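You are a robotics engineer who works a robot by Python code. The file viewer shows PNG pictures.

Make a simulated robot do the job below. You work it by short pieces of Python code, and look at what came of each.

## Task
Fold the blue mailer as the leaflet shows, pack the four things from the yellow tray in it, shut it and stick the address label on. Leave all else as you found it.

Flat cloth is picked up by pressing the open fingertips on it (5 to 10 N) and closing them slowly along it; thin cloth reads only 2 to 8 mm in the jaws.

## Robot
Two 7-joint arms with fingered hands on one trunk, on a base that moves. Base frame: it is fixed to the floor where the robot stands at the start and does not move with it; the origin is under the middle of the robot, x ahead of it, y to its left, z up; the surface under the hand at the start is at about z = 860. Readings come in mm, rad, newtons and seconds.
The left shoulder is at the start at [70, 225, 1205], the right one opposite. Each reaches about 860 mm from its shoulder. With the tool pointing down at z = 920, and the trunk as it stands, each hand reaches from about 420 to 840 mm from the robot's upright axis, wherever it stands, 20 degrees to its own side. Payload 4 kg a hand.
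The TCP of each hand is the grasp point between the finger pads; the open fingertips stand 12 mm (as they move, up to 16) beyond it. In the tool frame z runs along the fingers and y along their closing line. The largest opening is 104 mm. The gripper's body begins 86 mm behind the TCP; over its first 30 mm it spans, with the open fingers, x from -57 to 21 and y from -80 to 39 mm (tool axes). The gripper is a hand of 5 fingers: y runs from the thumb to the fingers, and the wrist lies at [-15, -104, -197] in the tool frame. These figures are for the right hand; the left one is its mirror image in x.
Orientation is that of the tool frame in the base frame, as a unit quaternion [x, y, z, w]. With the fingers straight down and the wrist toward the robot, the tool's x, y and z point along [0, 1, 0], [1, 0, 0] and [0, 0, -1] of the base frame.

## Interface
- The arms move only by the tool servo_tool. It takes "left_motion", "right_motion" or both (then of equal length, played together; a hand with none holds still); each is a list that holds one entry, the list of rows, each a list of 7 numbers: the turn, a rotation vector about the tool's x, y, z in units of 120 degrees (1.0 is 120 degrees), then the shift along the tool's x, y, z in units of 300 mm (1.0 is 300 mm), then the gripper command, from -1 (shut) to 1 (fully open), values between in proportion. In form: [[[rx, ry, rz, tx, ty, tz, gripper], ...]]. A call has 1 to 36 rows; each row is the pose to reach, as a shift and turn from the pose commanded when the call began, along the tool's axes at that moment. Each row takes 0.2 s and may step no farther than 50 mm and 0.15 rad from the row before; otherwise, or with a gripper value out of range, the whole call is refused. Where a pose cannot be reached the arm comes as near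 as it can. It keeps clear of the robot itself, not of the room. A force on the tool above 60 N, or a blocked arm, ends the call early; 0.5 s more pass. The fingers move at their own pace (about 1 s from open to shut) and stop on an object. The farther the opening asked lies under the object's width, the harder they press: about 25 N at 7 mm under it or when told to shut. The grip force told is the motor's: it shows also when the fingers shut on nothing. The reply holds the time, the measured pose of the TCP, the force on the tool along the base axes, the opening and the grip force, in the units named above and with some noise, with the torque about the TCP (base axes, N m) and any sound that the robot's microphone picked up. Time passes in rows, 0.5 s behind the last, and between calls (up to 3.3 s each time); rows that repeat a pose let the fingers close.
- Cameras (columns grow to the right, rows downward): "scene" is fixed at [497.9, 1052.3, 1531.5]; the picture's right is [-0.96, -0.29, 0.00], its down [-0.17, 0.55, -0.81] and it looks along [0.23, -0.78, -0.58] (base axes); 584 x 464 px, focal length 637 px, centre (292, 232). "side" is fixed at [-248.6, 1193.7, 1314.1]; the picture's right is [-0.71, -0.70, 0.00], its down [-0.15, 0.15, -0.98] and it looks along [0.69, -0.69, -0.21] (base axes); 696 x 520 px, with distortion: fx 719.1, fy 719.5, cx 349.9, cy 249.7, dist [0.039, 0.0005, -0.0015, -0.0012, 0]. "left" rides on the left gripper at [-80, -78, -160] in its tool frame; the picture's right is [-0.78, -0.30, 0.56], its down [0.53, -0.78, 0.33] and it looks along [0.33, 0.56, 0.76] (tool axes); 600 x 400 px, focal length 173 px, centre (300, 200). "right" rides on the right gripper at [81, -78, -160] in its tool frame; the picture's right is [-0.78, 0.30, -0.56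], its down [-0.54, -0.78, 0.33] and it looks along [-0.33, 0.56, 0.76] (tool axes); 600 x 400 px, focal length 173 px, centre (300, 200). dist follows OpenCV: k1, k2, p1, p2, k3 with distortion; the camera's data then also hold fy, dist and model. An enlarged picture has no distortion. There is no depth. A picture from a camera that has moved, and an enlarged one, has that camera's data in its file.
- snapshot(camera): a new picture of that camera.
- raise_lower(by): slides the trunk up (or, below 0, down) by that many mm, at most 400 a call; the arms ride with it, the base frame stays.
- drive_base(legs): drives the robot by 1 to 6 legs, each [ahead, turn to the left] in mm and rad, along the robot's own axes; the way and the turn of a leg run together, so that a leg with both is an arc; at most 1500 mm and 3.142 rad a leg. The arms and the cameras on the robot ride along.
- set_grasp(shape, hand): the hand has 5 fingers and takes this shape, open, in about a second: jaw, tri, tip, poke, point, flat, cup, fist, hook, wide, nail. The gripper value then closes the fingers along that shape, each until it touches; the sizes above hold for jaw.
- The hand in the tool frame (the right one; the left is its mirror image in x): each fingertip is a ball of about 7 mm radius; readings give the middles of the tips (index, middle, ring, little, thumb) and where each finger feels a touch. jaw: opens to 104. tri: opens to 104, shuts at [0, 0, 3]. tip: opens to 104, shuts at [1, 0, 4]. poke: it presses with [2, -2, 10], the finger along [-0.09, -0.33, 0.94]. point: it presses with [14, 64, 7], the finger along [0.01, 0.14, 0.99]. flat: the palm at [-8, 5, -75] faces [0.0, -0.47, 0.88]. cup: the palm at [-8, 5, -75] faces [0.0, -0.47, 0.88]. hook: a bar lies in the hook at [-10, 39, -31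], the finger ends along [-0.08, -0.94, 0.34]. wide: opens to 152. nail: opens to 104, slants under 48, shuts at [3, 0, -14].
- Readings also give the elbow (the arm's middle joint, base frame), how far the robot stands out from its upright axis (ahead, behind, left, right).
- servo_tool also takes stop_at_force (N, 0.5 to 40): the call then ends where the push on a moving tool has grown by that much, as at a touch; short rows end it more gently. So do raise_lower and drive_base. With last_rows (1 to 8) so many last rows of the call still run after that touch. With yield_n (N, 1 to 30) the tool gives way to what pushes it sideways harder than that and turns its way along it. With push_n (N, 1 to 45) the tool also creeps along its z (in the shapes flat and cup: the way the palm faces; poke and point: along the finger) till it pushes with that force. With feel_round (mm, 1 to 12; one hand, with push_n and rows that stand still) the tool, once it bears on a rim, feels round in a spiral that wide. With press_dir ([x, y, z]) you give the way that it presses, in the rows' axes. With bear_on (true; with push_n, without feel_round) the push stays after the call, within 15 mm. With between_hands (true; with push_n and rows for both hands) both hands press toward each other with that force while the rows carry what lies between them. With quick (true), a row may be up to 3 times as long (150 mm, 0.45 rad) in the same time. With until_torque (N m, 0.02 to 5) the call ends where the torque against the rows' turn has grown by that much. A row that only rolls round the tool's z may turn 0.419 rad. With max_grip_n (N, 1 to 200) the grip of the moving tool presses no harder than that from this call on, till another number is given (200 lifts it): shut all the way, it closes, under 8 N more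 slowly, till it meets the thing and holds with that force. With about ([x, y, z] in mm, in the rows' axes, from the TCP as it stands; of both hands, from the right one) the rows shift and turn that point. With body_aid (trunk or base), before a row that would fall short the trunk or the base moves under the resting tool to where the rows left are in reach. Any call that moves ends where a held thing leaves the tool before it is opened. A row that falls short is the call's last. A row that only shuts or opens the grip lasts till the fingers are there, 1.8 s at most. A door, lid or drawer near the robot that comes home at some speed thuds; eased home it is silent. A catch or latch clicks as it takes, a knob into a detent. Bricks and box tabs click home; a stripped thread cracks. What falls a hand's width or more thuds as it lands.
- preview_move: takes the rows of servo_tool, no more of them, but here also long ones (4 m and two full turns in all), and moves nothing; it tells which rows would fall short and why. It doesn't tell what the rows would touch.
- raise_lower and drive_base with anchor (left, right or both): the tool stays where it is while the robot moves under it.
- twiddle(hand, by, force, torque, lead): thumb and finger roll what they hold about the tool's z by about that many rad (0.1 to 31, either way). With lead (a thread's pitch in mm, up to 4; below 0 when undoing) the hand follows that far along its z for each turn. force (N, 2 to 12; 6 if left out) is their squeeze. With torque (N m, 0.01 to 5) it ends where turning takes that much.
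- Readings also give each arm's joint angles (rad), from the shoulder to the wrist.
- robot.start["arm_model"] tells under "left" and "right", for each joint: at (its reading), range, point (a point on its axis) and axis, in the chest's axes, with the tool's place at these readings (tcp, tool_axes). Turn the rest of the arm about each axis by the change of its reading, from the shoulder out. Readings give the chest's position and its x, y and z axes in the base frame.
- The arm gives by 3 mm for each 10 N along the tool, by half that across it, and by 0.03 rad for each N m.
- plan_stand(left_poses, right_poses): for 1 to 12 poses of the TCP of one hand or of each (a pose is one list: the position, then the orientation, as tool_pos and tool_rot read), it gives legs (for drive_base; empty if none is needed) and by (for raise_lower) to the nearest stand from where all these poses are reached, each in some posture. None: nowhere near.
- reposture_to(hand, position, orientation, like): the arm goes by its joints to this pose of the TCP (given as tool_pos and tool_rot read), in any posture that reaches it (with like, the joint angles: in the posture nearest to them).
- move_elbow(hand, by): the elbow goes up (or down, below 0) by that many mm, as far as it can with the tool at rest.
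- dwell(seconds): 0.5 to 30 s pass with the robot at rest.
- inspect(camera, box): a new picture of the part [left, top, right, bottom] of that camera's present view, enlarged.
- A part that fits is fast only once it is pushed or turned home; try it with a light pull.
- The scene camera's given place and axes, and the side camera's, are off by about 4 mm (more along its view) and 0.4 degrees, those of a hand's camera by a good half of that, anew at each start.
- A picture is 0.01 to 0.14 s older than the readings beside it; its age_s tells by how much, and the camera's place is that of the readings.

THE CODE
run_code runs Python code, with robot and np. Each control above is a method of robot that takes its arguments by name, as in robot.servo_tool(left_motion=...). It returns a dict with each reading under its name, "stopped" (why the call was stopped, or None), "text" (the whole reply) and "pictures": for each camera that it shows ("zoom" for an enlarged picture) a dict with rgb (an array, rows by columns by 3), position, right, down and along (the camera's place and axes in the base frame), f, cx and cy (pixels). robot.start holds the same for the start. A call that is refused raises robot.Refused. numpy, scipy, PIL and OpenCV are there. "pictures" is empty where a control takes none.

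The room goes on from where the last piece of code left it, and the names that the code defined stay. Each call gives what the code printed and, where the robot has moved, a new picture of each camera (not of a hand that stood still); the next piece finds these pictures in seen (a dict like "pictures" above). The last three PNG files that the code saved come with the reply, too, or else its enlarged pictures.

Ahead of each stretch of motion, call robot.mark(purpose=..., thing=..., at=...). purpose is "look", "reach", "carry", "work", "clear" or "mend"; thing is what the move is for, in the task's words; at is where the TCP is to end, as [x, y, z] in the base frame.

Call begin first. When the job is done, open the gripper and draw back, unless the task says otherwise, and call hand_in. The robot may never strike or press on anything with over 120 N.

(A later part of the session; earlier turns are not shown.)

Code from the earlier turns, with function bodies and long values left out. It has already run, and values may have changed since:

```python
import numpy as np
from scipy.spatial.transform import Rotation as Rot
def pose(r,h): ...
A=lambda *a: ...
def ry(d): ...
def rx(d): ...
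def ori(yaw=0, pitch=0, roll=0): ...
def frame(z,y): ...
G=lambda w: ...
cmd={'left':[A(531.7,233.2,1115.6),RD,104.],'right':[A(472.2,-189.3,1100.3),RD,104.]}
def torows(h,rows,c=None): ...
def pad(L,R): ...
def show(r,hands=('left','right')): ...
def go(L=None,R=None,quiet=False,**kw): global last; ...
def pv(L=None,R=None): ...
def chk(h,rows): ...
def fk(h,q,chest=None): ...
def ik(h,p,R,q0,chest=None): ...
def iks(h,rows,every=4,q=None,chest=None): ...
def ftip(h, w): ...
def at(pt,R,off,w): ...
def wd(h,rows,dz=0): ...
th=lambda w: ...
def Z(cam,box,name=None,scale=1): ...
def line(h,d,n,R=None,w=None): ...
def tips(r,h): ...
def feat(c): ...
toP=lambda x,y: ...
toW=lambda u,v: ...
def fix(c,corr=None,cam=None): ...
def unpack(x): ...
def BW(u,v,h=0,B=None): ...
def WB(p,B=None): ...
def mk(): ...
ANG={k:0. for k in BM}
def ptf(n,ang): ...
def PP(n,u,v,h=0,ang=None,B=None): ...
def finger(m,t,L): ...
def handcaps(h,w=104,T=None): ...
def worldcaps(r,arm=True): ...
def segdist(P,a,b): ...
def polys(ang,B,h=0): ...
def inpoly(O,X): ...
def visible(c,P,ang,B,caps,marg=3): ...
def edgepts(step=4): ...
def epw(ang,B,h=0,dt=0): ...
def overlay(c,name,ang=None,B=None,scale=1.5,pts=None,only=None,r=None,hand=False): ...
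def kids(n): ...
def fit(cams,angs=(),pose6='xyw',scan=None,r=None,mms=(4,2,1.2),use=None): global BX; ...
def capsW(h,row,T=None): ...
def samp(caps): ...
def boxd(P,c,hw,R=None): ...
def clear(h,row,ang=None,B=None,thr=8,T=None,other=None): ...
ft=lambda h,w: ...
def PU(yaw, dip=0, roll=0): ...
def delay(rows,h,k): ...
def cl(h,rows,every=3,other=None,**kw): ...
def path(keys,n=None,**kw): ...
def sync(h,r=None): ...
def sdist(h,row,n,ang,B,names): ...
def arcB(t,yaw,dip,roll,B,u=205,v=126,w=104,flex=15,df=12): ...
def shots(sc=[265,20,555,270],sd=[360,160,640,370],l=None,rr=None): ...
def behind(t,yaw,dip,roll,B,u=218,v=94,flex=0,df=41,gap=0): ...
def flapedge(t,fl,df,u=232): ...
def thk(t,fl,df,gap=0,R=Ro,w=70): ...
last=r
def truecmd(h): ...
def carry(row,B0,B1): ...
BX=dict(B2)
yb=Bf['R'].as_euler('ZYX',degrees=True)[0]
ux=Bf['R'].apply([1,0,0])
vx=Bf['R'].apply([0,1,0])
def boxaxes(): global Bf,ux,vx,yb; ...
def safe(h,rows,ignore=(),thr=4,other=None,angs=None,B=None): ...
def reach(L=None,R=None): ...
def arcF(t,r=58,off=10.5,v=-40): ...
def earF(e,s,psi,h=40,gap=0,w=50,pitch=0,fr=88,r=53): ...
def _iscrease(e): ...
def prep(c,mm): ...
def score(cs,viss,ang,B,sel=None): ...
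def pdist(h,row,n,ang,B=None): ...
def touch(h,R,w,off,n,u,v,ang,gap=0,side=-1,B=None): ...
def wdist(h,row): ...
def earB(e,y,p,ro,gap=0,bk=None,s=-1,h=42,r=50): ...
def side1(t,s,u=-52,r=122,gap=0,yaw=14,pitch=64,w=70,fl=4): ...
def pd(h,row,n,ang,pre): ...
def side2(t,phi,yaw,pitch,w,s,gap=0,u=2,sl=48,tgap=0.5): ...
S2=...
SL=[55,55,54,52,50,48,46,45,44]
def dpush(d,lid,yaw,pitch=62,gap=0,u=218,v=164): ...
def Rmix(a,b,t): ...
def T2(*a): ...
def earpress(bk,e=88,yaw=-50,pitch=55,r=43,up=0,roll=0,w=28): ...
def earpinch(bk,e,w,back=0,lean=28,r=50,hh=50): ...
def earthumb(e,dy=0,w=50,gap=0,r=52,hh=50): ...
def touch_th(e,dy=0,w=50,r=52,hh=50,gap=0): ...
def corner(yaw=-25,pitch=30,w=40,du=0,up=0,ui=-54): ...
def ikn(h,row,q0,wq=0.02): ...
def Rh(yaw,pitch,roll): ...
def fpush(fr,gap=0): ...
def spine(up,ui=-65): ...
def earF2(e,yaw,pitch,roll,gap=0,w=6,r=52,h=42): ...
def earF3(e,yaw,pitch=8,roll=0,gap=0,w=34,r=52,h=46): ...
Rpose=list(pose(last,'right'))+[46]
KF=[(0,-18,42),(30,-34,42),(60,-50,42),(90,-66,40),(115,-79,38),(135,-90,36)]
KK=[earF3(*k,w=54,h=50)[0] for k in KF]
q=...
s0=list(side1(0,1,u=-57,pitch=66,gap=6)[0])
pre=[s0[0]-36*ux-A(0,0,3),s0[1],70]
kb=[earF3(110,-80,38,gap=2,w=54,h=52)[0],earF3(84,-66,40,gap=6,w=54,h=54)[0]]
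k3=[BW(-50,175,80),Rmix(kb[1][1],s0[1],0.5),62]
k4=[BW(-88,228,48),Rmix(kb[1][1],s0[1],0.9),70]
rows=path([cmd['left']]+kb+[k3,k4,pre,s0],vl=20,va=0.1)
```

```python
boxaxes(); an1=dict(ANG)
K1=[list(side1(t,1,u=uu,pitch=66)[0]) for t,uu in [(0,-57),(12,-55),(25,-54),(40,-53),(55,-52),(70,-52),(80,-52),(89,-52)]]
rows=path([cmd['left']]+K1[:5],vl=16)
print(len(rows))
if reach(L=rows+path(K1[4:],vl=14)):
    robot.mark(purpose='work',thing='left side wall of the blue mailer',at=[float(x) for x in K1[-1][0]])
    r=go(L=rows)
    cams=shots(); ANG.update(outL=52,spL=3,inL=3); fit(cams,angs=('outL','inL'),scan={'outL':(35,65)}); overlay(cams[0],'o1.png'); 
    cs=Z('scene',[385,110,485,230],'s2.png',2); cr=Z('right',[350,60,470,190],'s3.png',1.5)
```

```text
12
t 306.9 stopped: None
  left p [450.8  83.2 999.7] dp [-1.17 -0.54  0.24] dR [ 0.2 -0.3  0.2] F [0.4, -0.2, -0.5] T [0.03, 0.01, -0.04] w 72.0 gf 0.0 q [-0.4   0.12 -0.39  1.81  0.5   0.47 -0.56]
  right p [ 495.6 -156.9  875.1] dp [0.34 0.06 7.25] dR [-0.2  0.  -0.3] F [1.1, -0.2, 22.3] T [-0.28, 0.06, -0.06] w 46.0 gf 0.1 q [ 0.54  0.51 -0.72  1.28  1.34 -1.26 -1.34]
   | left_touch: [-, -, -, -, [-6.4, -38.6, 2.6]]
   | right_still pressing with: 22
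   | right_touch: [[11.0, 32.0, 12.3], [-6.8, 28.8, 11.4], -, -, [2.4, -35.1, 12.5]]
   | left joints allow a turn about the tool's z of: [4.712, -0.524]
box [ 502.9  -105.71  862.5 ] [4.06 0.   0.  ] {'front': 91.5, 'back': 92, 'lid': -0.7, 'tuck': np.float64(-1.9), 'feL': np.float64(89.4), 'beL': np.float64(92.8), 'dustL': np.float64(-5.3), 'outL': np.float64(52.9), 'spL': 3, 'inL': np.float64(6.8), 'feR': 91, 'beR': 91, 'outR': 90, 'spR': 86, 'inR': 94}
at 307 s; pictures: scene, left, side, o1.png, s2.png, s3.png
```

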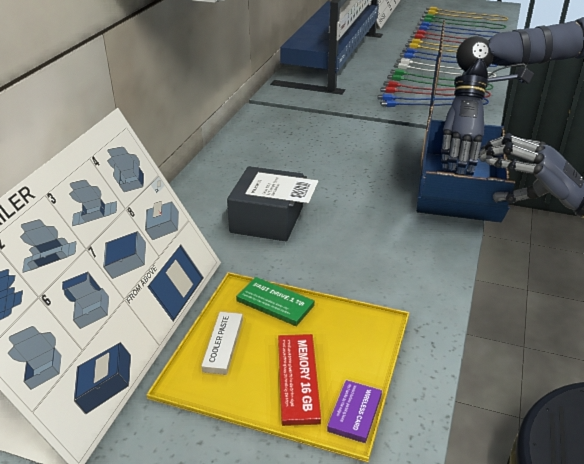

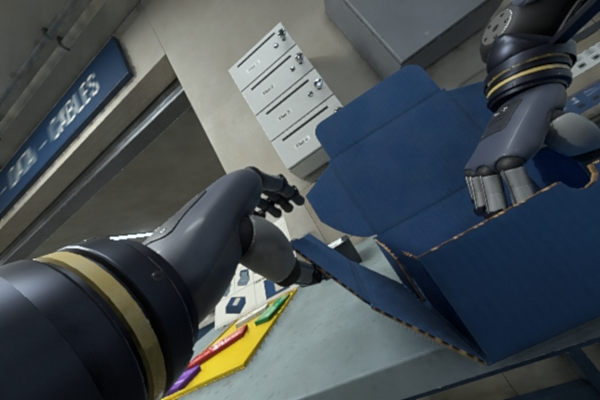

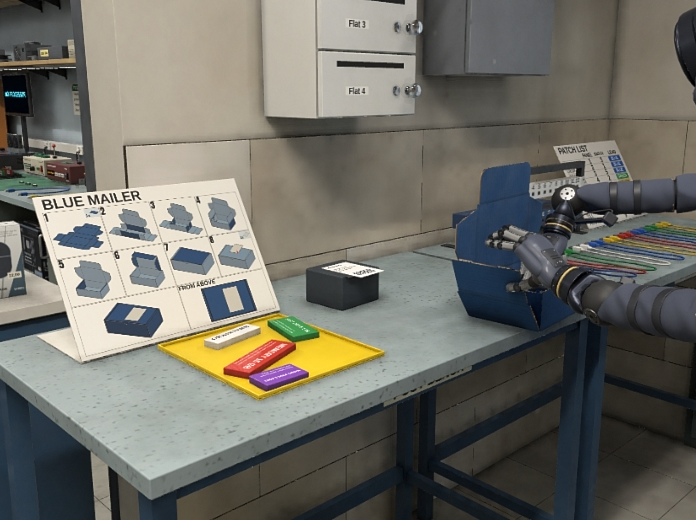

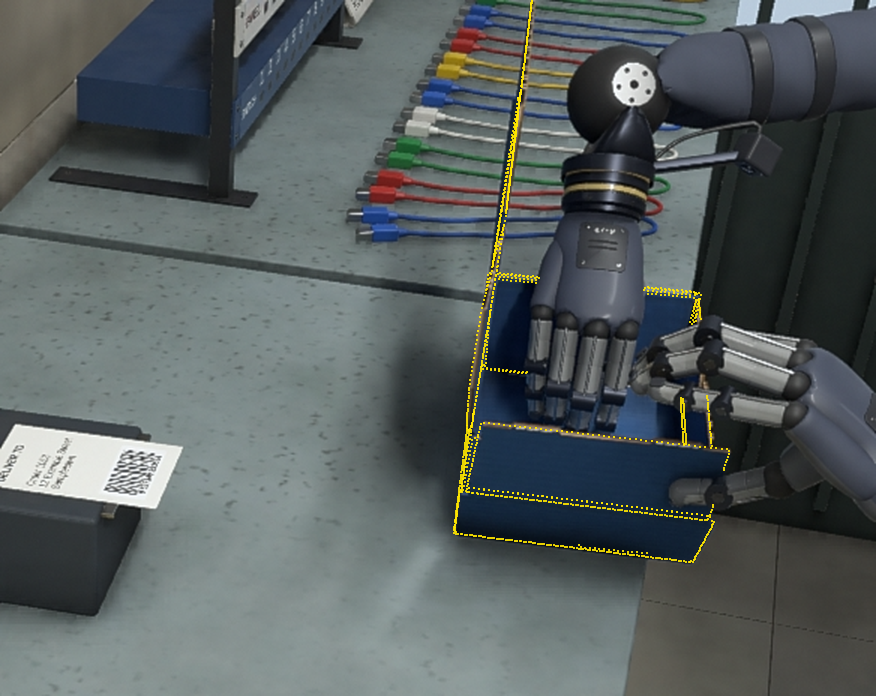

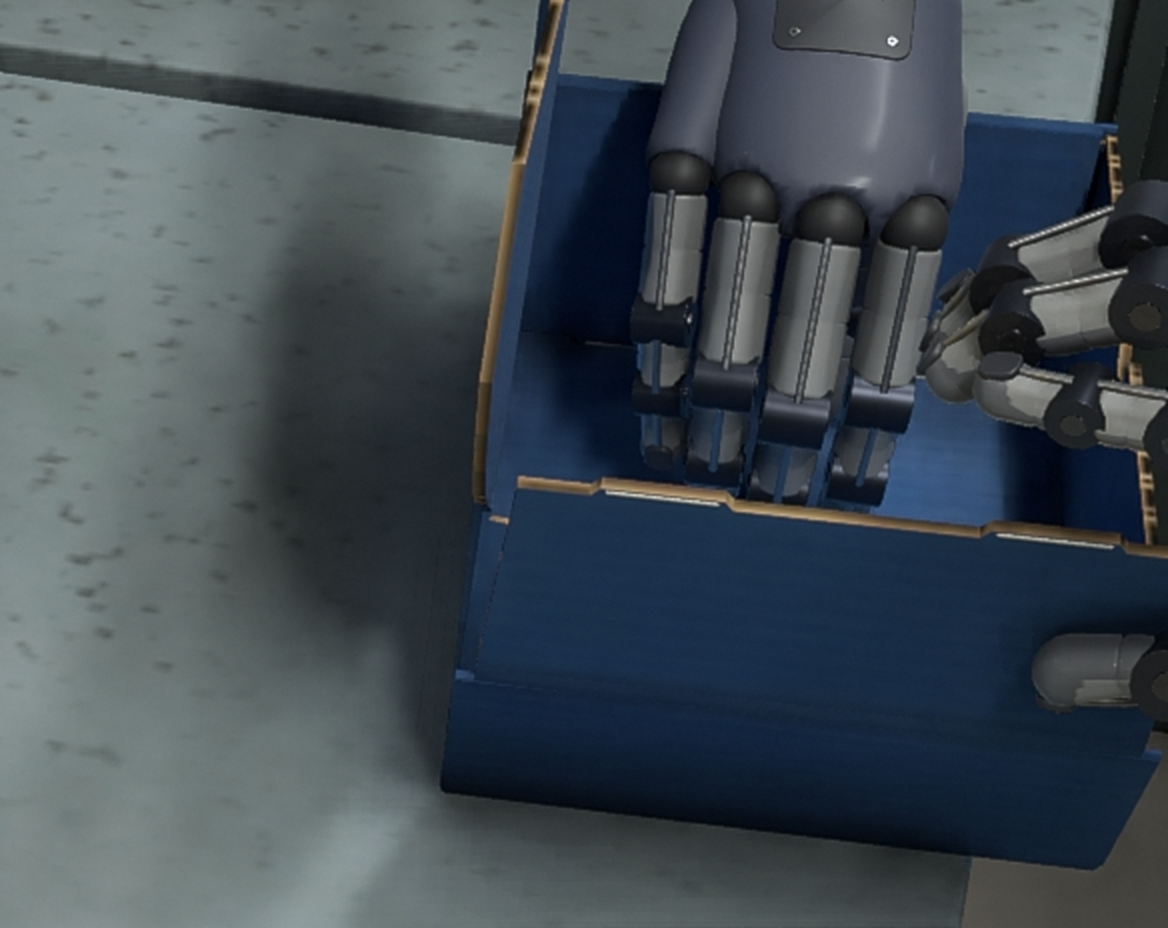

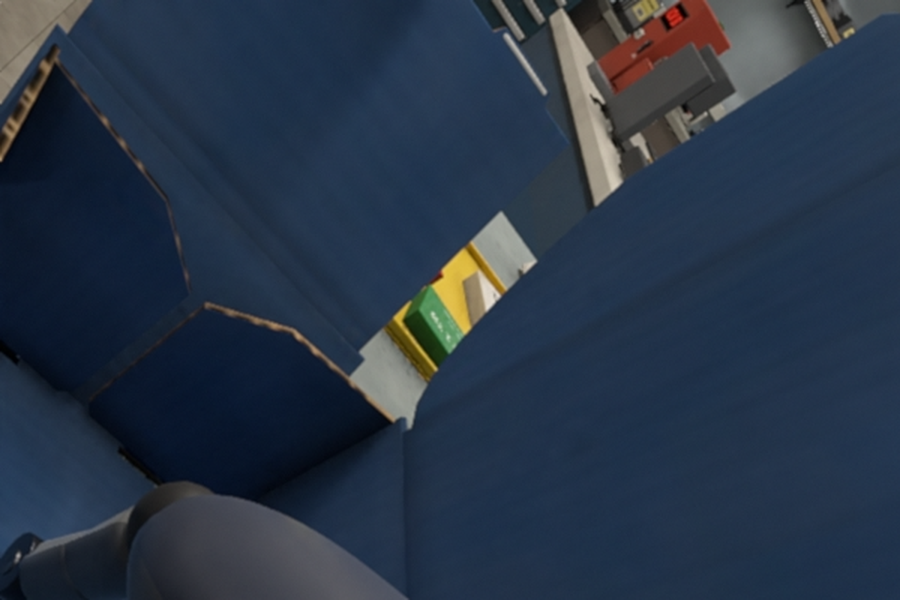

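```python
rows=path([cmd['left']]+K1[5:],vl=15)
r=go(L=rows)
cams=shots(); ANG.update(outL=86,spL=5,inL=5); fit(cams,angs=('outL','inL'),scan={'outL':(70,95)}); overlay(cams[0],'o1.png')
an1=dict(ANG)
qq=last['left_joint angles']
E2=[]
for k,sl in zip([(48,1,66,54,60)]+S2,[56]+SL):
    o=side2(*k,1,sl=sl); E2.append(o)
    qq,e,pts=ikn('left',o[0],qq)
    print(k,WB(o[0][0]).round(1),o[0][2],o[2],o[3].round(),clear('left',o[0],ang=o[1],thr=10,other=Rpose),qq.round(2),round(wdist('left',o[0])))
```

```text
t 308.8 stopped: None
  left p [ 455.4   15.  1026.9] dp [-1.54  0.83  1.05] dR [ 0.1 -0.3  0.3] F [-0.2, 0.5, 0.2] T [0.05, 0.01, -0.03] w 71.8 gf 0.0 q [-0.38 -0.04 -0.47  1.81  0.51  0.41 -0.74]
  right p [ 495.5 -156.8  874.9] dp [0.24 0.16 7.05] dR [0.5 0.2 0. ] F [0.0, 1.0, 21.3] T [-0.08, 0.01, 0.03] w 47.4 gf 0.1 q [ 0.54  0.51 -0.72  1.27  1.36 -1.27 -1.36]
   | left_touch: [-, -, -, -, [-6.8, -42.0, 5.1]]
   | right_still pressing with: 22
   | right_touch: [[9.7, 32.2, 11.9], [-8.8, 29.8, 11.8], -, -, [3.4, -34.9, 11.1]]
   | left joints allow a turn about the tool's z of: [4.887, -0.175]
box [ 502.62 -106.19  862.5 ] [3.87 0.   0.  ] {'front': 91.5, 'back': 92, 'lid': -0.7, 'tuck': np.float64(-1.9), 'feL': np.float64(89.4), 'beL': np.float64(92.8), 'dustL': np.float64(-5.3), 'outL': np.float64(87.8), 'spL': 5, 'inL': np.float64(5.1), 'feR': 91, 'beR': 91, 'outR': 90, 'spR': 86, 'inR': 94}
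(48, 1, 66, 54, 60) [-18.3 249.   63.9] 60 idx2 [-18. 277. -12.] {'inL': ('idx2', 0.2)} [ 0.36  0.83 -1.1   1.34  0.11  0.81  0.61] 526
(60, 3, 68, 52, 60) [-18.  224.5  88. ] 60 idx2 [-17. 274. -12.] {'inL': ('idx2', 0.3)} [ 0.42  0.86 -1.14  1.46  0.08  0.69  0.66] 503
(76, 8, 72, 46, 60) [-17.4 184.2 112.8] 60 idx3 [-14. 260. -10.] {'inL': ('idx3', 0.2)} [ 0.6   0.87 -1.29  1.59 -0.01  0.5   0.82] 476
(90, 14, 78, 40, 60) [-15.3 146.6 120.9] 60 idx3 [-15. 260. -11.] {'inL': ('idx3', 0.5)} [ 0.84  0.8  -1.51  1.6  -0.11  0.42  1.  ] 474
(90, 45, 84, 30, 62) [-12.7 121.3 114.5] 62 idx3 [-15. 259. -10.] {'inL': ('idx3', 0.1)} [ 1.13  0.69 -1.81  1.57 -0.19  0.35  1.22] 481
(90, 78, 88, 22, 66) [-10.5 106.5  93.8] 66 mid3 [  2. 255. -10.] {'inL': ('mid3', 0.2)} [ 1.28  0.56 -2.    1.5  -0.23  0.34  1.34] 496
(90, 105, 90, 14, None) [-9.1 97.8 76.9] 52.0 mid3 [  2. 253. -10.] {'feL': ('th3', 1.5), 'outL': ('th3', -0.1), 'spL': ('th3', 6.4), 'inL': ('mid3', 0.2)} [ 1.39  0.43 -2.17  1.45 -0.24  0.3   1.46] 506
(90, 130, 90, 6, None) [ -9.1 100.9  61.3] 45.0 mid3 [  2. 251. -10.] {'feL': ('th3', 1.2), 'beL': ('th3', 9.6), 'outL': ('th3', 0.4), 'spL': ('th2', 7.2), 'inL': ('mid3', 0.0)} [ 1.49  0.3  -2.33  1.43 -0.22  0.25  1.57] 509
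(90, 155, 90, 1, None) [ -9.1 106.7  47.8] 31.0 idx3 [-15. 250. -10.] {'feL': ('th3', 0.6), 'beL': ('th3', 9.3), 'outL': ('th3', -0.2), 'spL': ('th2', 9.0), 'inL': ('idx3', 0.1)} [ 1.53  0.22 -2.43  1.41 -0.21  0.23  1.64] 514
(90, 178, 90, 0, None) [ -9.1 114.9  39.5] 16.0 idx3 [-15. 249. -11.] {'feL': ('th3', 1.2), 'beL': ('mid3', 6.9), 'outL': ('th3', 0.4), 'inL': ('idx3', 0.4)} [ 1.52  0.22 -2.44  1.4  -0.22  0.23  1.63] 516
at 309 s; pictures: scene, left, side, o1.png
```

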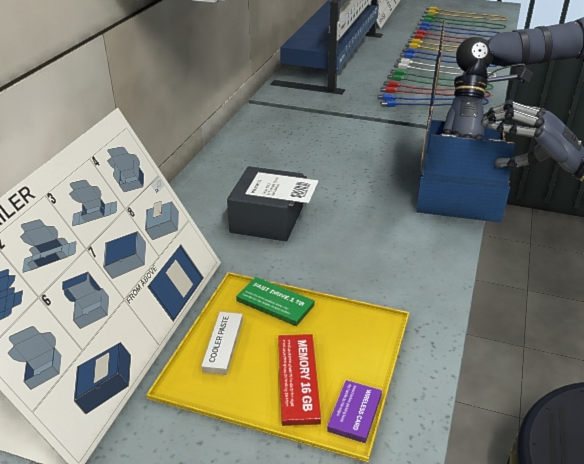

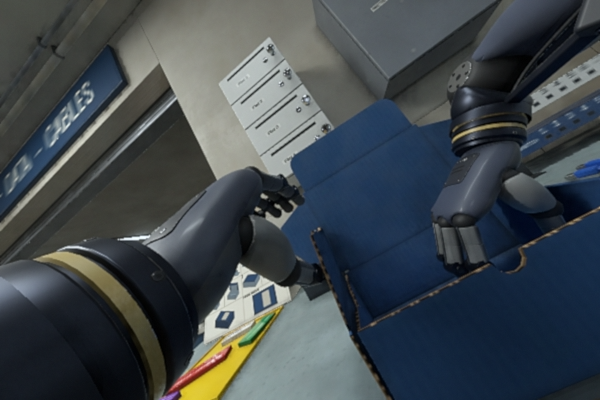

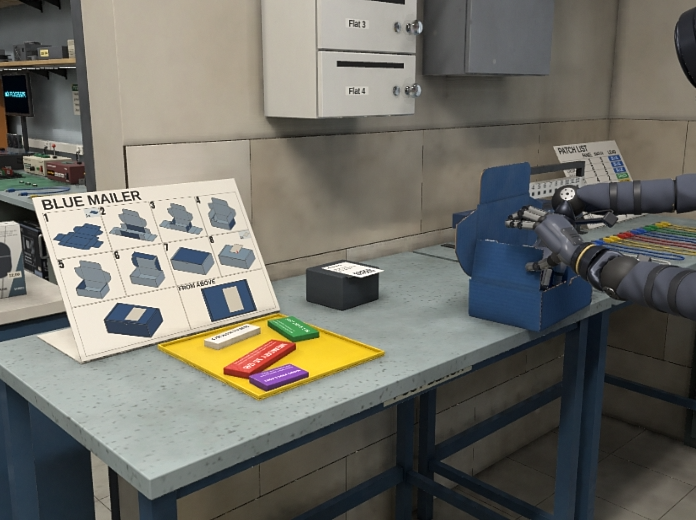

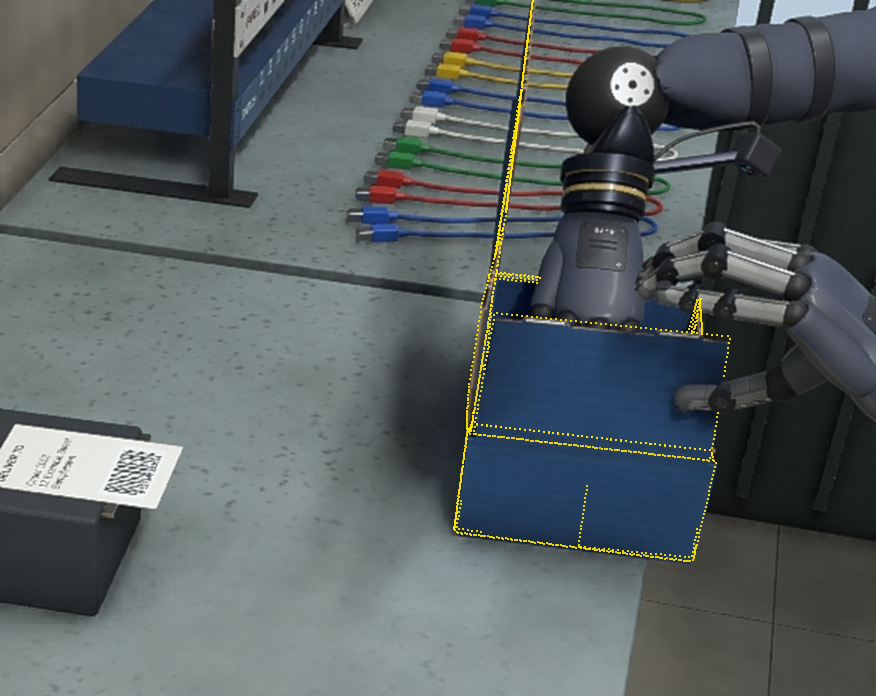

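```python
boxaxes()
pre2=list(side2(50,0,66,54,60,1,gap=9,sl=56)[0])
ka=K1[5]; kb=list(side1(50,1,u=-52,pitch=66,gap=3)[0])
kc=[BW(-44,252,122),Rmix(kb[1],pre2[1],0.35),68]
kd=[BW(-28,276,84),Rmix(kb[1],pre2[1],0.85),62]
rows=path([cmd['left'],ka,kb,kc,kd,pre2],vl=22,va=0.11)
print(len(rows))
for tt in (50,58):
    print(tt); cl('left',rows[5:],every=1,thr=8,ang=dict(ANG,outL=tt,spL=0,inL=0))
if safe('left',rows[8:],thr=5,angs=dict(ANG,outL=51,spL=0,inL=0)) and reach(L=rows):
    robot.mark(purpose='reach',thing='left inner panel of the blue mailer',at=[float(x) for x in pre2[0]])
    r=go(L=rows)
    cams=shots(); ANG.update(outL=54,spL=0,inL=0); fit(cams,angs=('outL','inL'),scan={'outL':(35,75)}); overlay(cams[0],'o1.png'); overlay(cams[2],'o2.png')
```

```text
17
50
  left 0 {'inL': ('th2', -3.3)}
58
t 312.7 stopped: None
  left p [465.8 144.7 924.1] dp [-1.55 -0.56  0.65] dR [0.  0.2 0.2] F [-0.5, 0.0, 0.9] T [-0.01, 0.01, 0.0] w 59.1 gf 0.0 q [ 0.41  0.85 -1.18  1.34  0.18  0.82  0.56]
  right p [ 495.9 -156.9  874.9] dp [0.64 0.06 7.05] dR [0.3 0.2 0.2] F [0.4, 1.7, 20.4] T [-0.03, 0.02, 0.12] w 47.3 gf 0.0 q [ 0.54  0.51 -0.72  1.27  1.35 -1.27 -1.36]
   | right_still pressing with: 22
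   | right_touch: [[9.0, 32.1, 11.5], [-8.0, 28.5, 11.7], -, -, [4.3, -35.2, 12.5]]
   | left joints allow a turn about the tool's z of: [3.84, -1.745]
box [ 503.93 -106.58  862.5 ] [4.39 0.   0.  ] {'front': 91.5, 'back': 92, 'lid': -0.7, 'tuck': np.float64(-1.9), 'feL': np.float64(89.4), 'beL': np.float64(92.8), 'dustL': np.float64(-5.3), 'outL': np.float64(50.4), 'inL': np.float64(4.8), 'feR': 91, 'beR': 91, 'outR': 90, 'spR': 86, 'inR': 94}
at 313 s; pictures: scene, left, side, o1.png, o2.png
```

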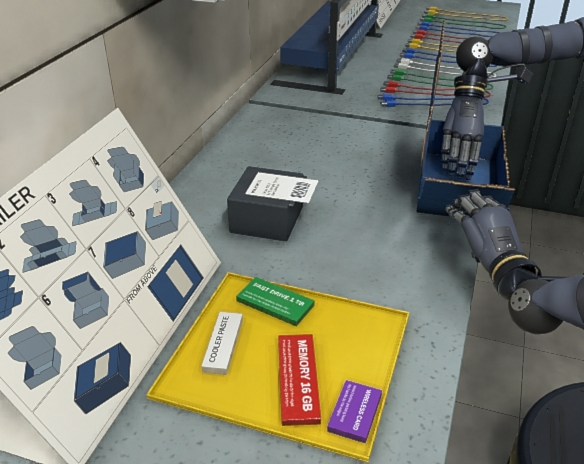

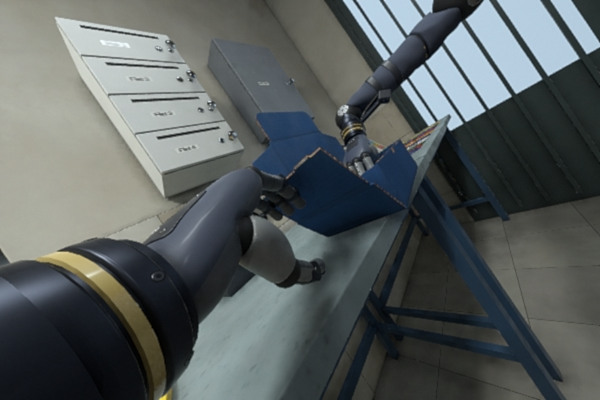

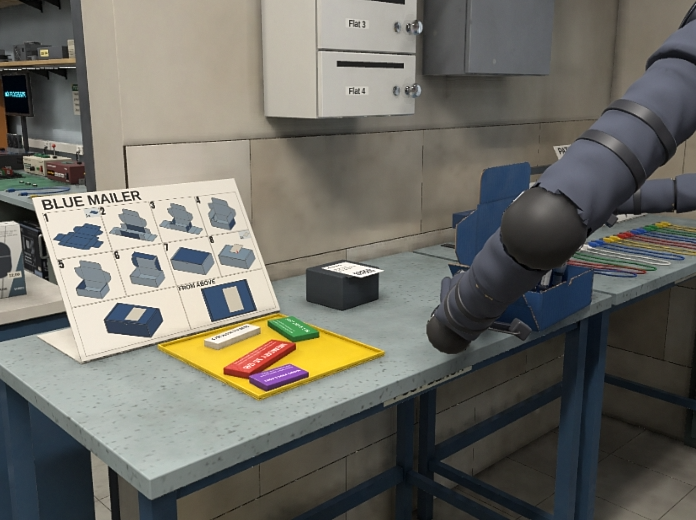

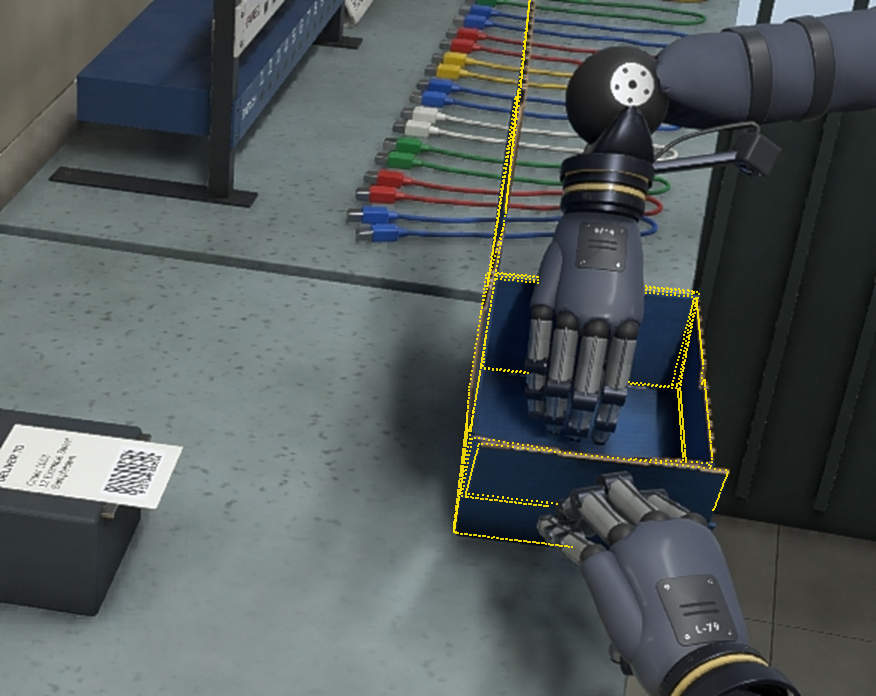

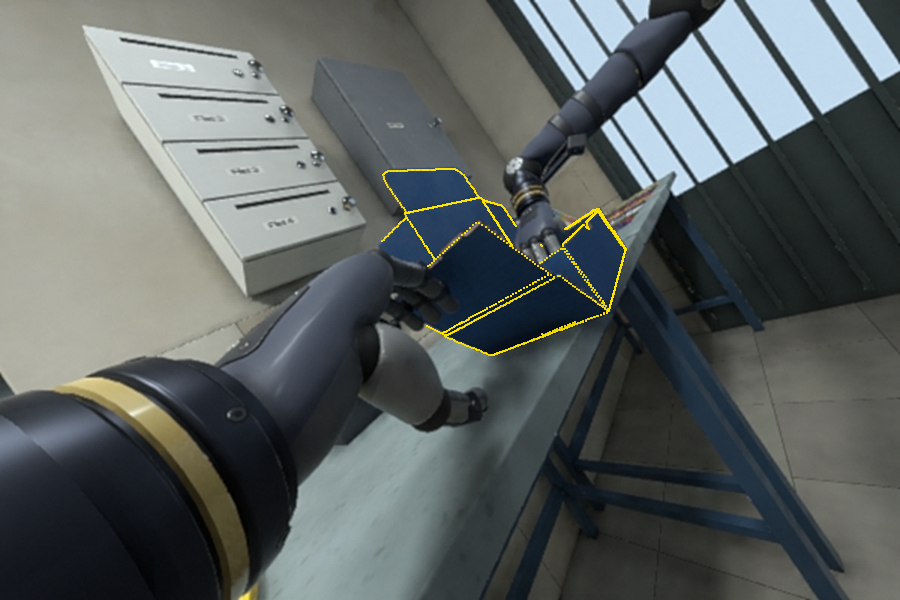

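```python
BX['p'][:2]=[503.0,-106.2]; BX['R']=Rot.from_euler('z',4.1,degrees=True); boxaxes(); an1=dict(ANG)
E2=[list(side2(*k,1,sl=sl)[0]) for k,sl in zip(S2,SL)]
rows=path([cmd['left']]+E2[:7],vl=13,va=0.08)
print(len(rows))
if reach(L=rows):
    robot.mark(purpose='work',thing='left inner panel of the blue mailer',at=[float(x) for x in E2[-1][0]])
    r=go(L=rows)
    print(WB(pose(last,'left')[0]),[WB(t).round(1) for t in tips(last,'left')])
    cams=shots(); ANG.update(outL=88,spL=65,inL=65); fit(cams,angs=('outL','spL','inL')); overlay(cams[0],'o1.png'); overlay(cams[3],'o2.png'); cb=Z('left',[280,140,400,260],'s3.png',1.5)
```

```text
23
t 317.8 stopped: None
  left p [486.9  -3.2 926.8] dp [0.09 2.98 2.97] dR [0.1 0.  0.4] F [-0.8, 6.5, 5.7] T [0.0, 0.03, -0.02] w 35.8 gf 3.9 q [ 1.51  0.3  -2.35  1.44 -0.17  0.24  1.54]
  right p [ 495.  -157.2  874.9] dp [-0.26 -0.24  7.05] dR [-0.2 -0.1 -0.2] F [2.1, -1.2, 21.2] T [-0.04, 0.07, 0.05] w 44.7 gf 0.0 q [ 0.54  0.51 -0.72  1.27  1.35 -1.26 -1.35]
   | left_touch: [[-8.0, 19.8, 10.4], -, -, -, [-1.0, -17.3, 3.3]]
   | right_still pressing with: 22
   | right_touch: [[9.7, 29.3, 12.5], [-7.7, 28.0, 11.9], -, -, [3.8, -36.2, 11.9]]
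   | left joints allow a turn about the tool's z of: [5.061, -3.491]
[ -8.69 103.89  64.3 ] [array([-14.5,  82.1,  63.6]), array([ 3. , 79.8, 63.8]), array([20. , 81. , 65.7]), array([34.2, 80.7, 79.4]), array([-10. , 127.5,  58.9])]
box [ 503.45 -108.74  862.5 ] [3.86 0.   0.  ] {'front': 91.5, 'back': 92, 'lid': -0.7, 'tuck': np.float64(-1.9), 'feL': np.float64(89.4), 'beL': np.float64(92.8), 'dustL': np.float64(-5.3), 'outL': np.float64(88.2), 'spL': np.float64(71.7), 'inL': np.float64(54.7), 'feR': 91, 'beR': 91, 'outR': 90, 'spR': 86, 'inR': 94}
at 318 s; pictures: scene, left, side, o1.png, o2.png, s3.png
```

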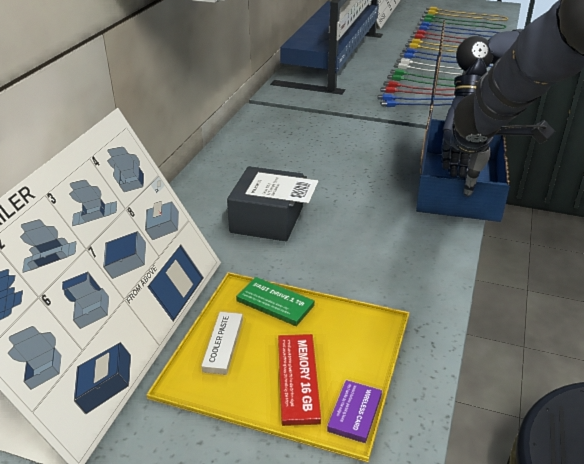

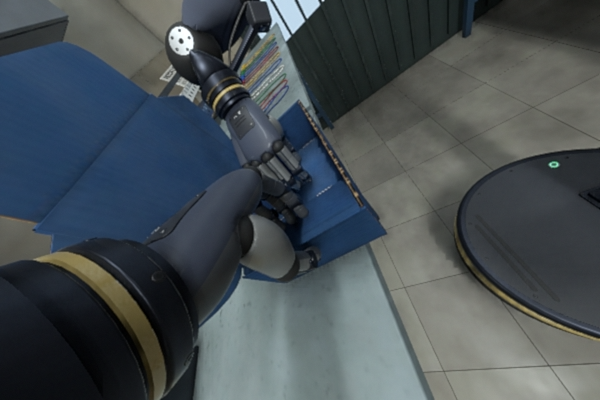

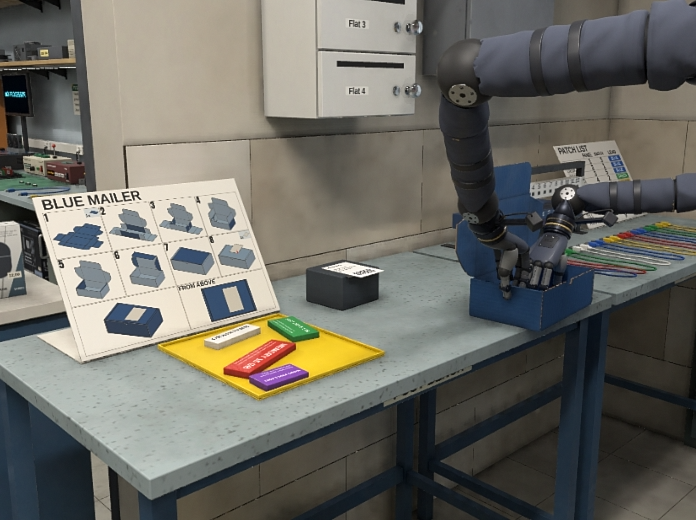

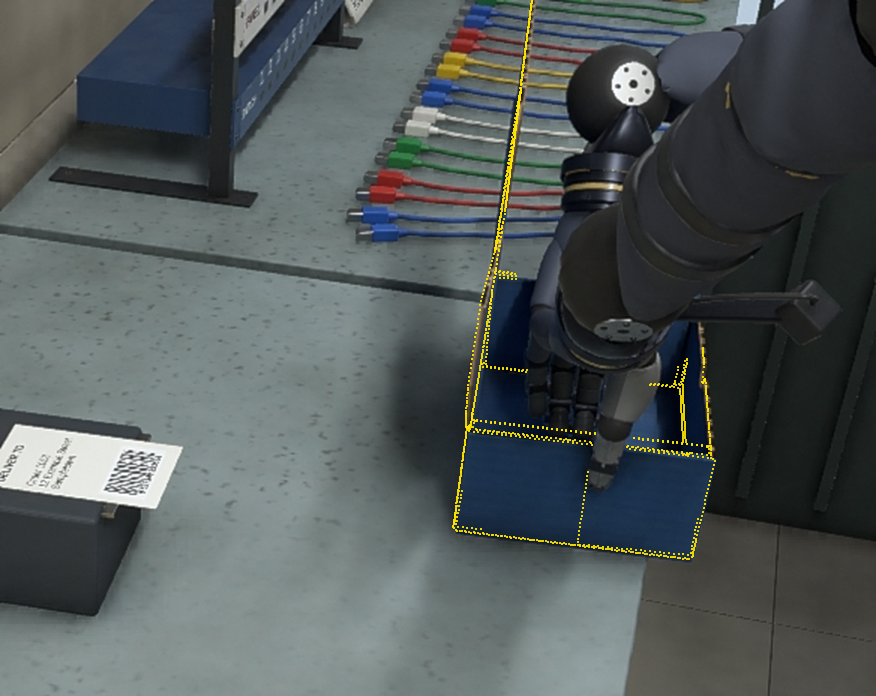

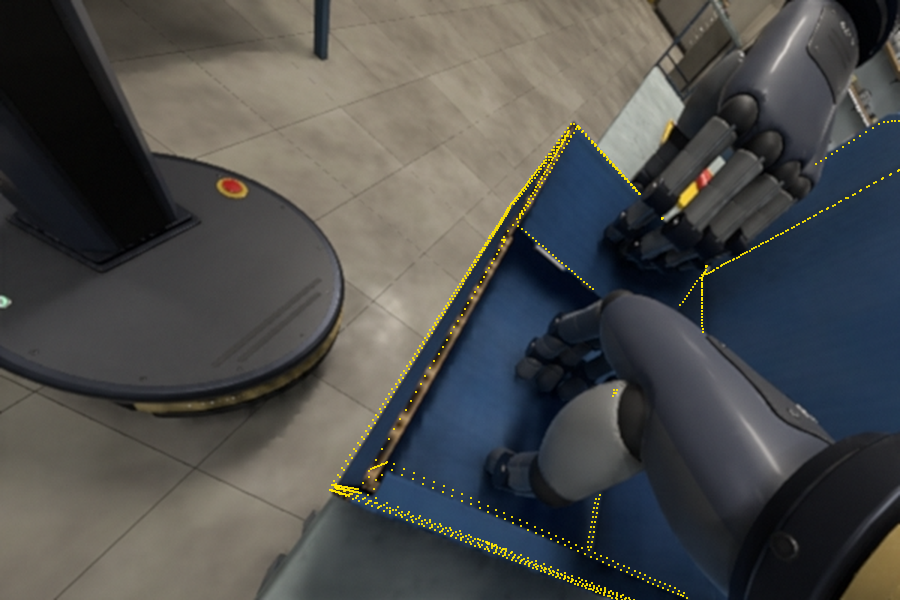

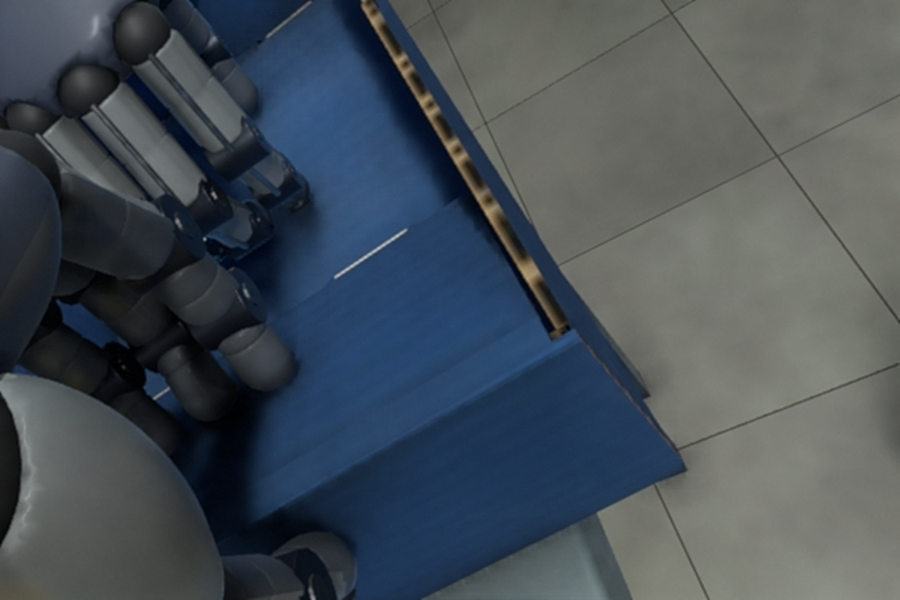

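```python
KR=[list(side2(90,phi,90,pt,None,1,sl=sl)[0]) for phi,pt,sl in [(142,3,45),(156,1,45),(168,0,45),(178,0,45)]]
for k,dv in zip(KR,(3,2.5,1.5,0)):
    k[0]=k[0]+dv*vx; print(WB(k[0]).round(1),k[2])
KR[0][2]=34;KR[1][2]=28;KR[2][2]=18;KR[3][2]=0
rows=path([cmd['left']]+KR,n=11)+[KR[-1]]*3
r=go(L=rows)
print(WB(pose(last,'left')[0]),[WB(t).round(1) for t in tips(last,'left')])
cb=Z('left',[300,150,400,240],'s2.png',1.5); cc=Z('right',[340,85,440,200],'s3.png',2)
```

```text
[ -9.1 106.   54.9] 38.0
[ -9.1 109.8  47.2] 31.0
[ -9.1 111.9  42. ] 22.0
[ -9.1 114.9  38.5] 16.0
t 321.4 stopped: None
  left p [487.4   4.2 904.7] dp [ 0.73 -1.08  3.67] dR [-0.1 -0.2  0.3] F [0.3, 1.0, 7.3] T [-0.06, 0.02, 0.0] w 20.8 gf 22.3 q [ 1.53  0.21 -2.46  1.4  -0.16  0.22  1.6 ]
  right p [ 494.5 -157.5  874.1] dp [-0.76 -0.54  6.25] dR [ 0.4  0.2 -0.2] F [0.9, -0.6, 21.0] T [-0.03, 0.1, -0.02] w 47.0 gf 0.0 q [ 0.54  0.51 -0.72  1.27  1.35 -1.27 -1.36]
   | left_mean force: [0.36, 0.53, 6.39]
   | left_touch: [[-6.6, 12.5, 4.5], [11.5, 13.3, 4.7], [27.9, 11.7, 1.6], -, [0.2, -10.1, 2.1]]
   | right_mean force: [0.37, -1.09, 22.03]
   | right_still pressing with: 22
   | right_touch: [[9.9, 34.3, 12.2], [-7.7, 28.6, 12.1], -, -, [3.0, -35.2, 11.7]]
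   | left joints allow a turn about the tool's z of: [1.92, -3.491]
[ -8.41 113.77  42.2 ] [array([-15.4,  96.7,  38.3]), array([ 2.8, 96. , 40.2]), array([19.9, 96.3, 42.7]), array([35.4, 98.6, 54.9]), array([ -8.4, 128. ,  40.4])]
at 321 s; pictures: scene, left, side, s2.png, s3.png
```

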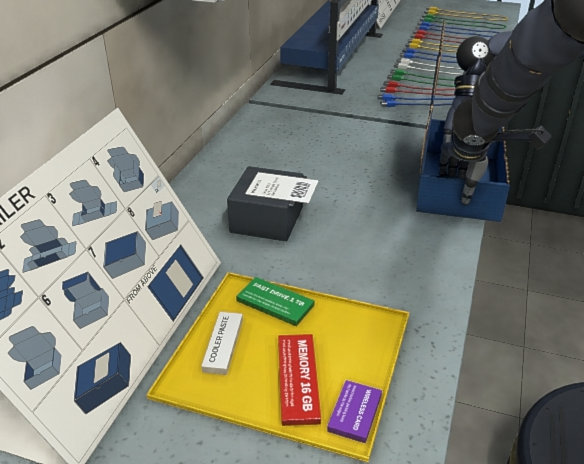

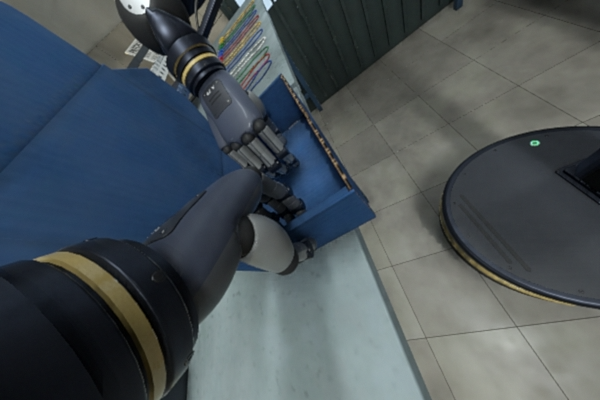

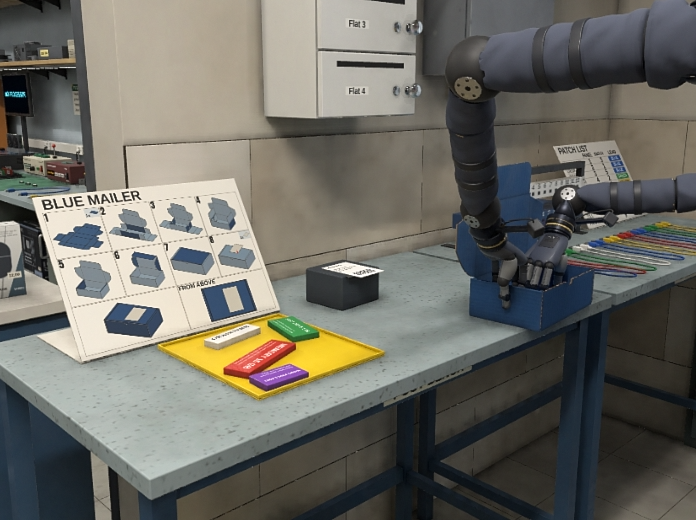

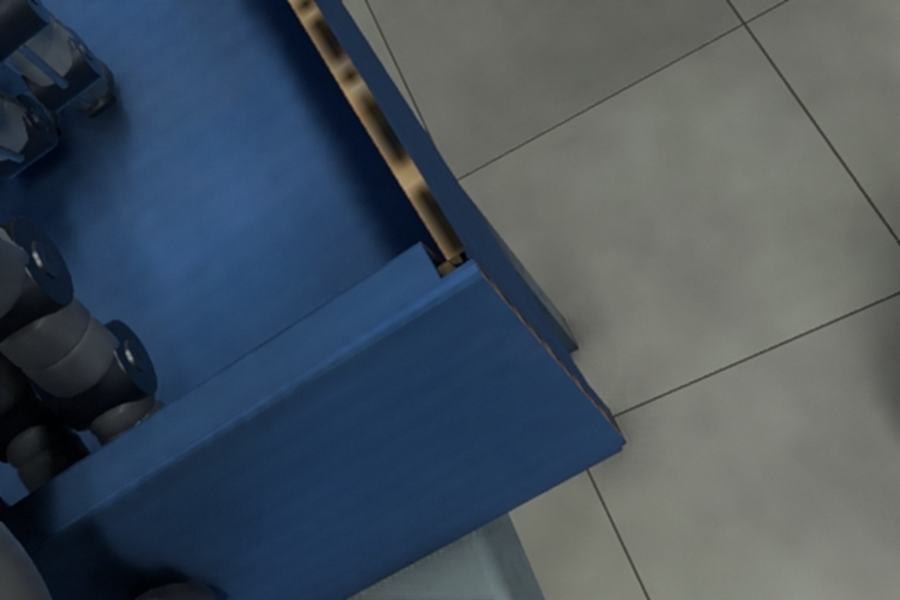

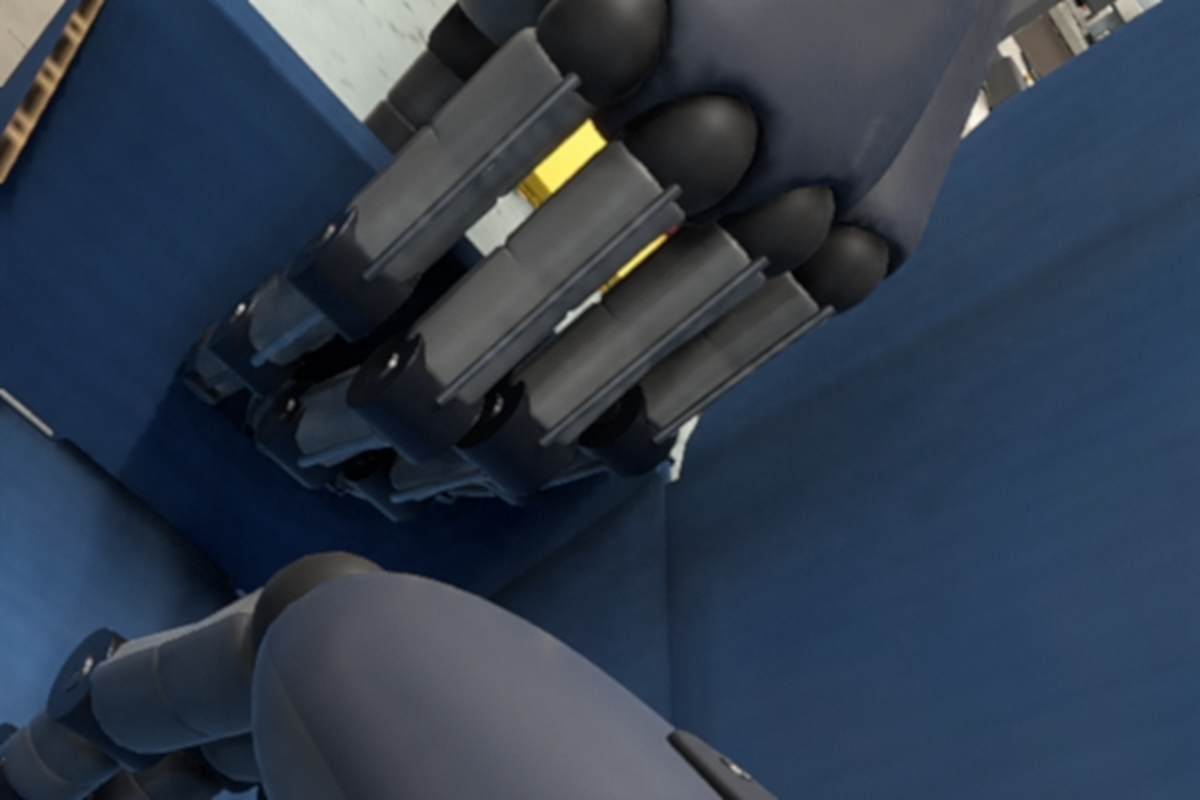

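```python
c0=cmd['left']
C=c0[0]+c0[1].apply(A(0,1,2))
S1=list(at(C+A(0,0,9)+2*vx,ori(yb-90,14),A(0,1,2),0))
rows=path([c0,S1],n=6)+[S1]*3
if reach(L=rows):
    r=go(L=rows)
    print(WB(pose(last,'left')[0]),[WB(t).round(1) for t in tips(last,'left')])
    cb=Z('left',[300,150,400,240],'s2.png',1.5); cc=Z('right',[315,120,395,195],'s3.png',2)
```

```text
t 323.8 stopped: None
  left p [485.8   8.8 906.7] dp [-0.7   1.07 -3.03] dR [ 0.5 -0.1 -0. ] F [0.9, 2.5, -2.4] T [0.08, 0.06, -0.1] w 17.7 gf 24.9 q [ 1.32  0.44 -2.16  1.39 -0.2   0.33  1.35]
  right p [ 494.4 -157.8  874.4] dp [-0.86 -0.84  6.55] dR [0.4 0.2 0.3] F [-2.0, -2.9, 23.1] T [0.17, 0.1, 0.1] w 44.5 gf 0.0 q [ 0.54  0.51 -0.72  1.27  1.36 -1.27 -1.36]
   | left_mean force: [0.84, 2.43, -1.74]
   | left_touch: [[-6.1, 10.0, 3.3], [10.0, 10.6, 2.6], [27.4, 10.2, -1.1], [42.3, 10.4, -11.3], [0.5, -8.4, 3.3]]
   | right_mean force: [-2.48, -2.73, 23.37]
   | right_still pressing with: 22
   | right_touch: [[10.1, 29.5, 11.6], [-7.9, 29.5, 12.0], -, -, [3.8, -34.1, 11.1]]
   | left joints allow a turn about the tool's z of: [4.712, -3.665]
[ -9.7  118.46  44.2 ] [array([-14.7, 103.9,  44.4]), array([  1.5, 103.5,  44.1]), array([ 17.7, 103. ,  48.6]), array([ 32.5, 107.1,  59.7]), array([-10. , 131. ,  39.1])]
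at 324 s; pictures: scene, left, side, s2.png, s3.png
```

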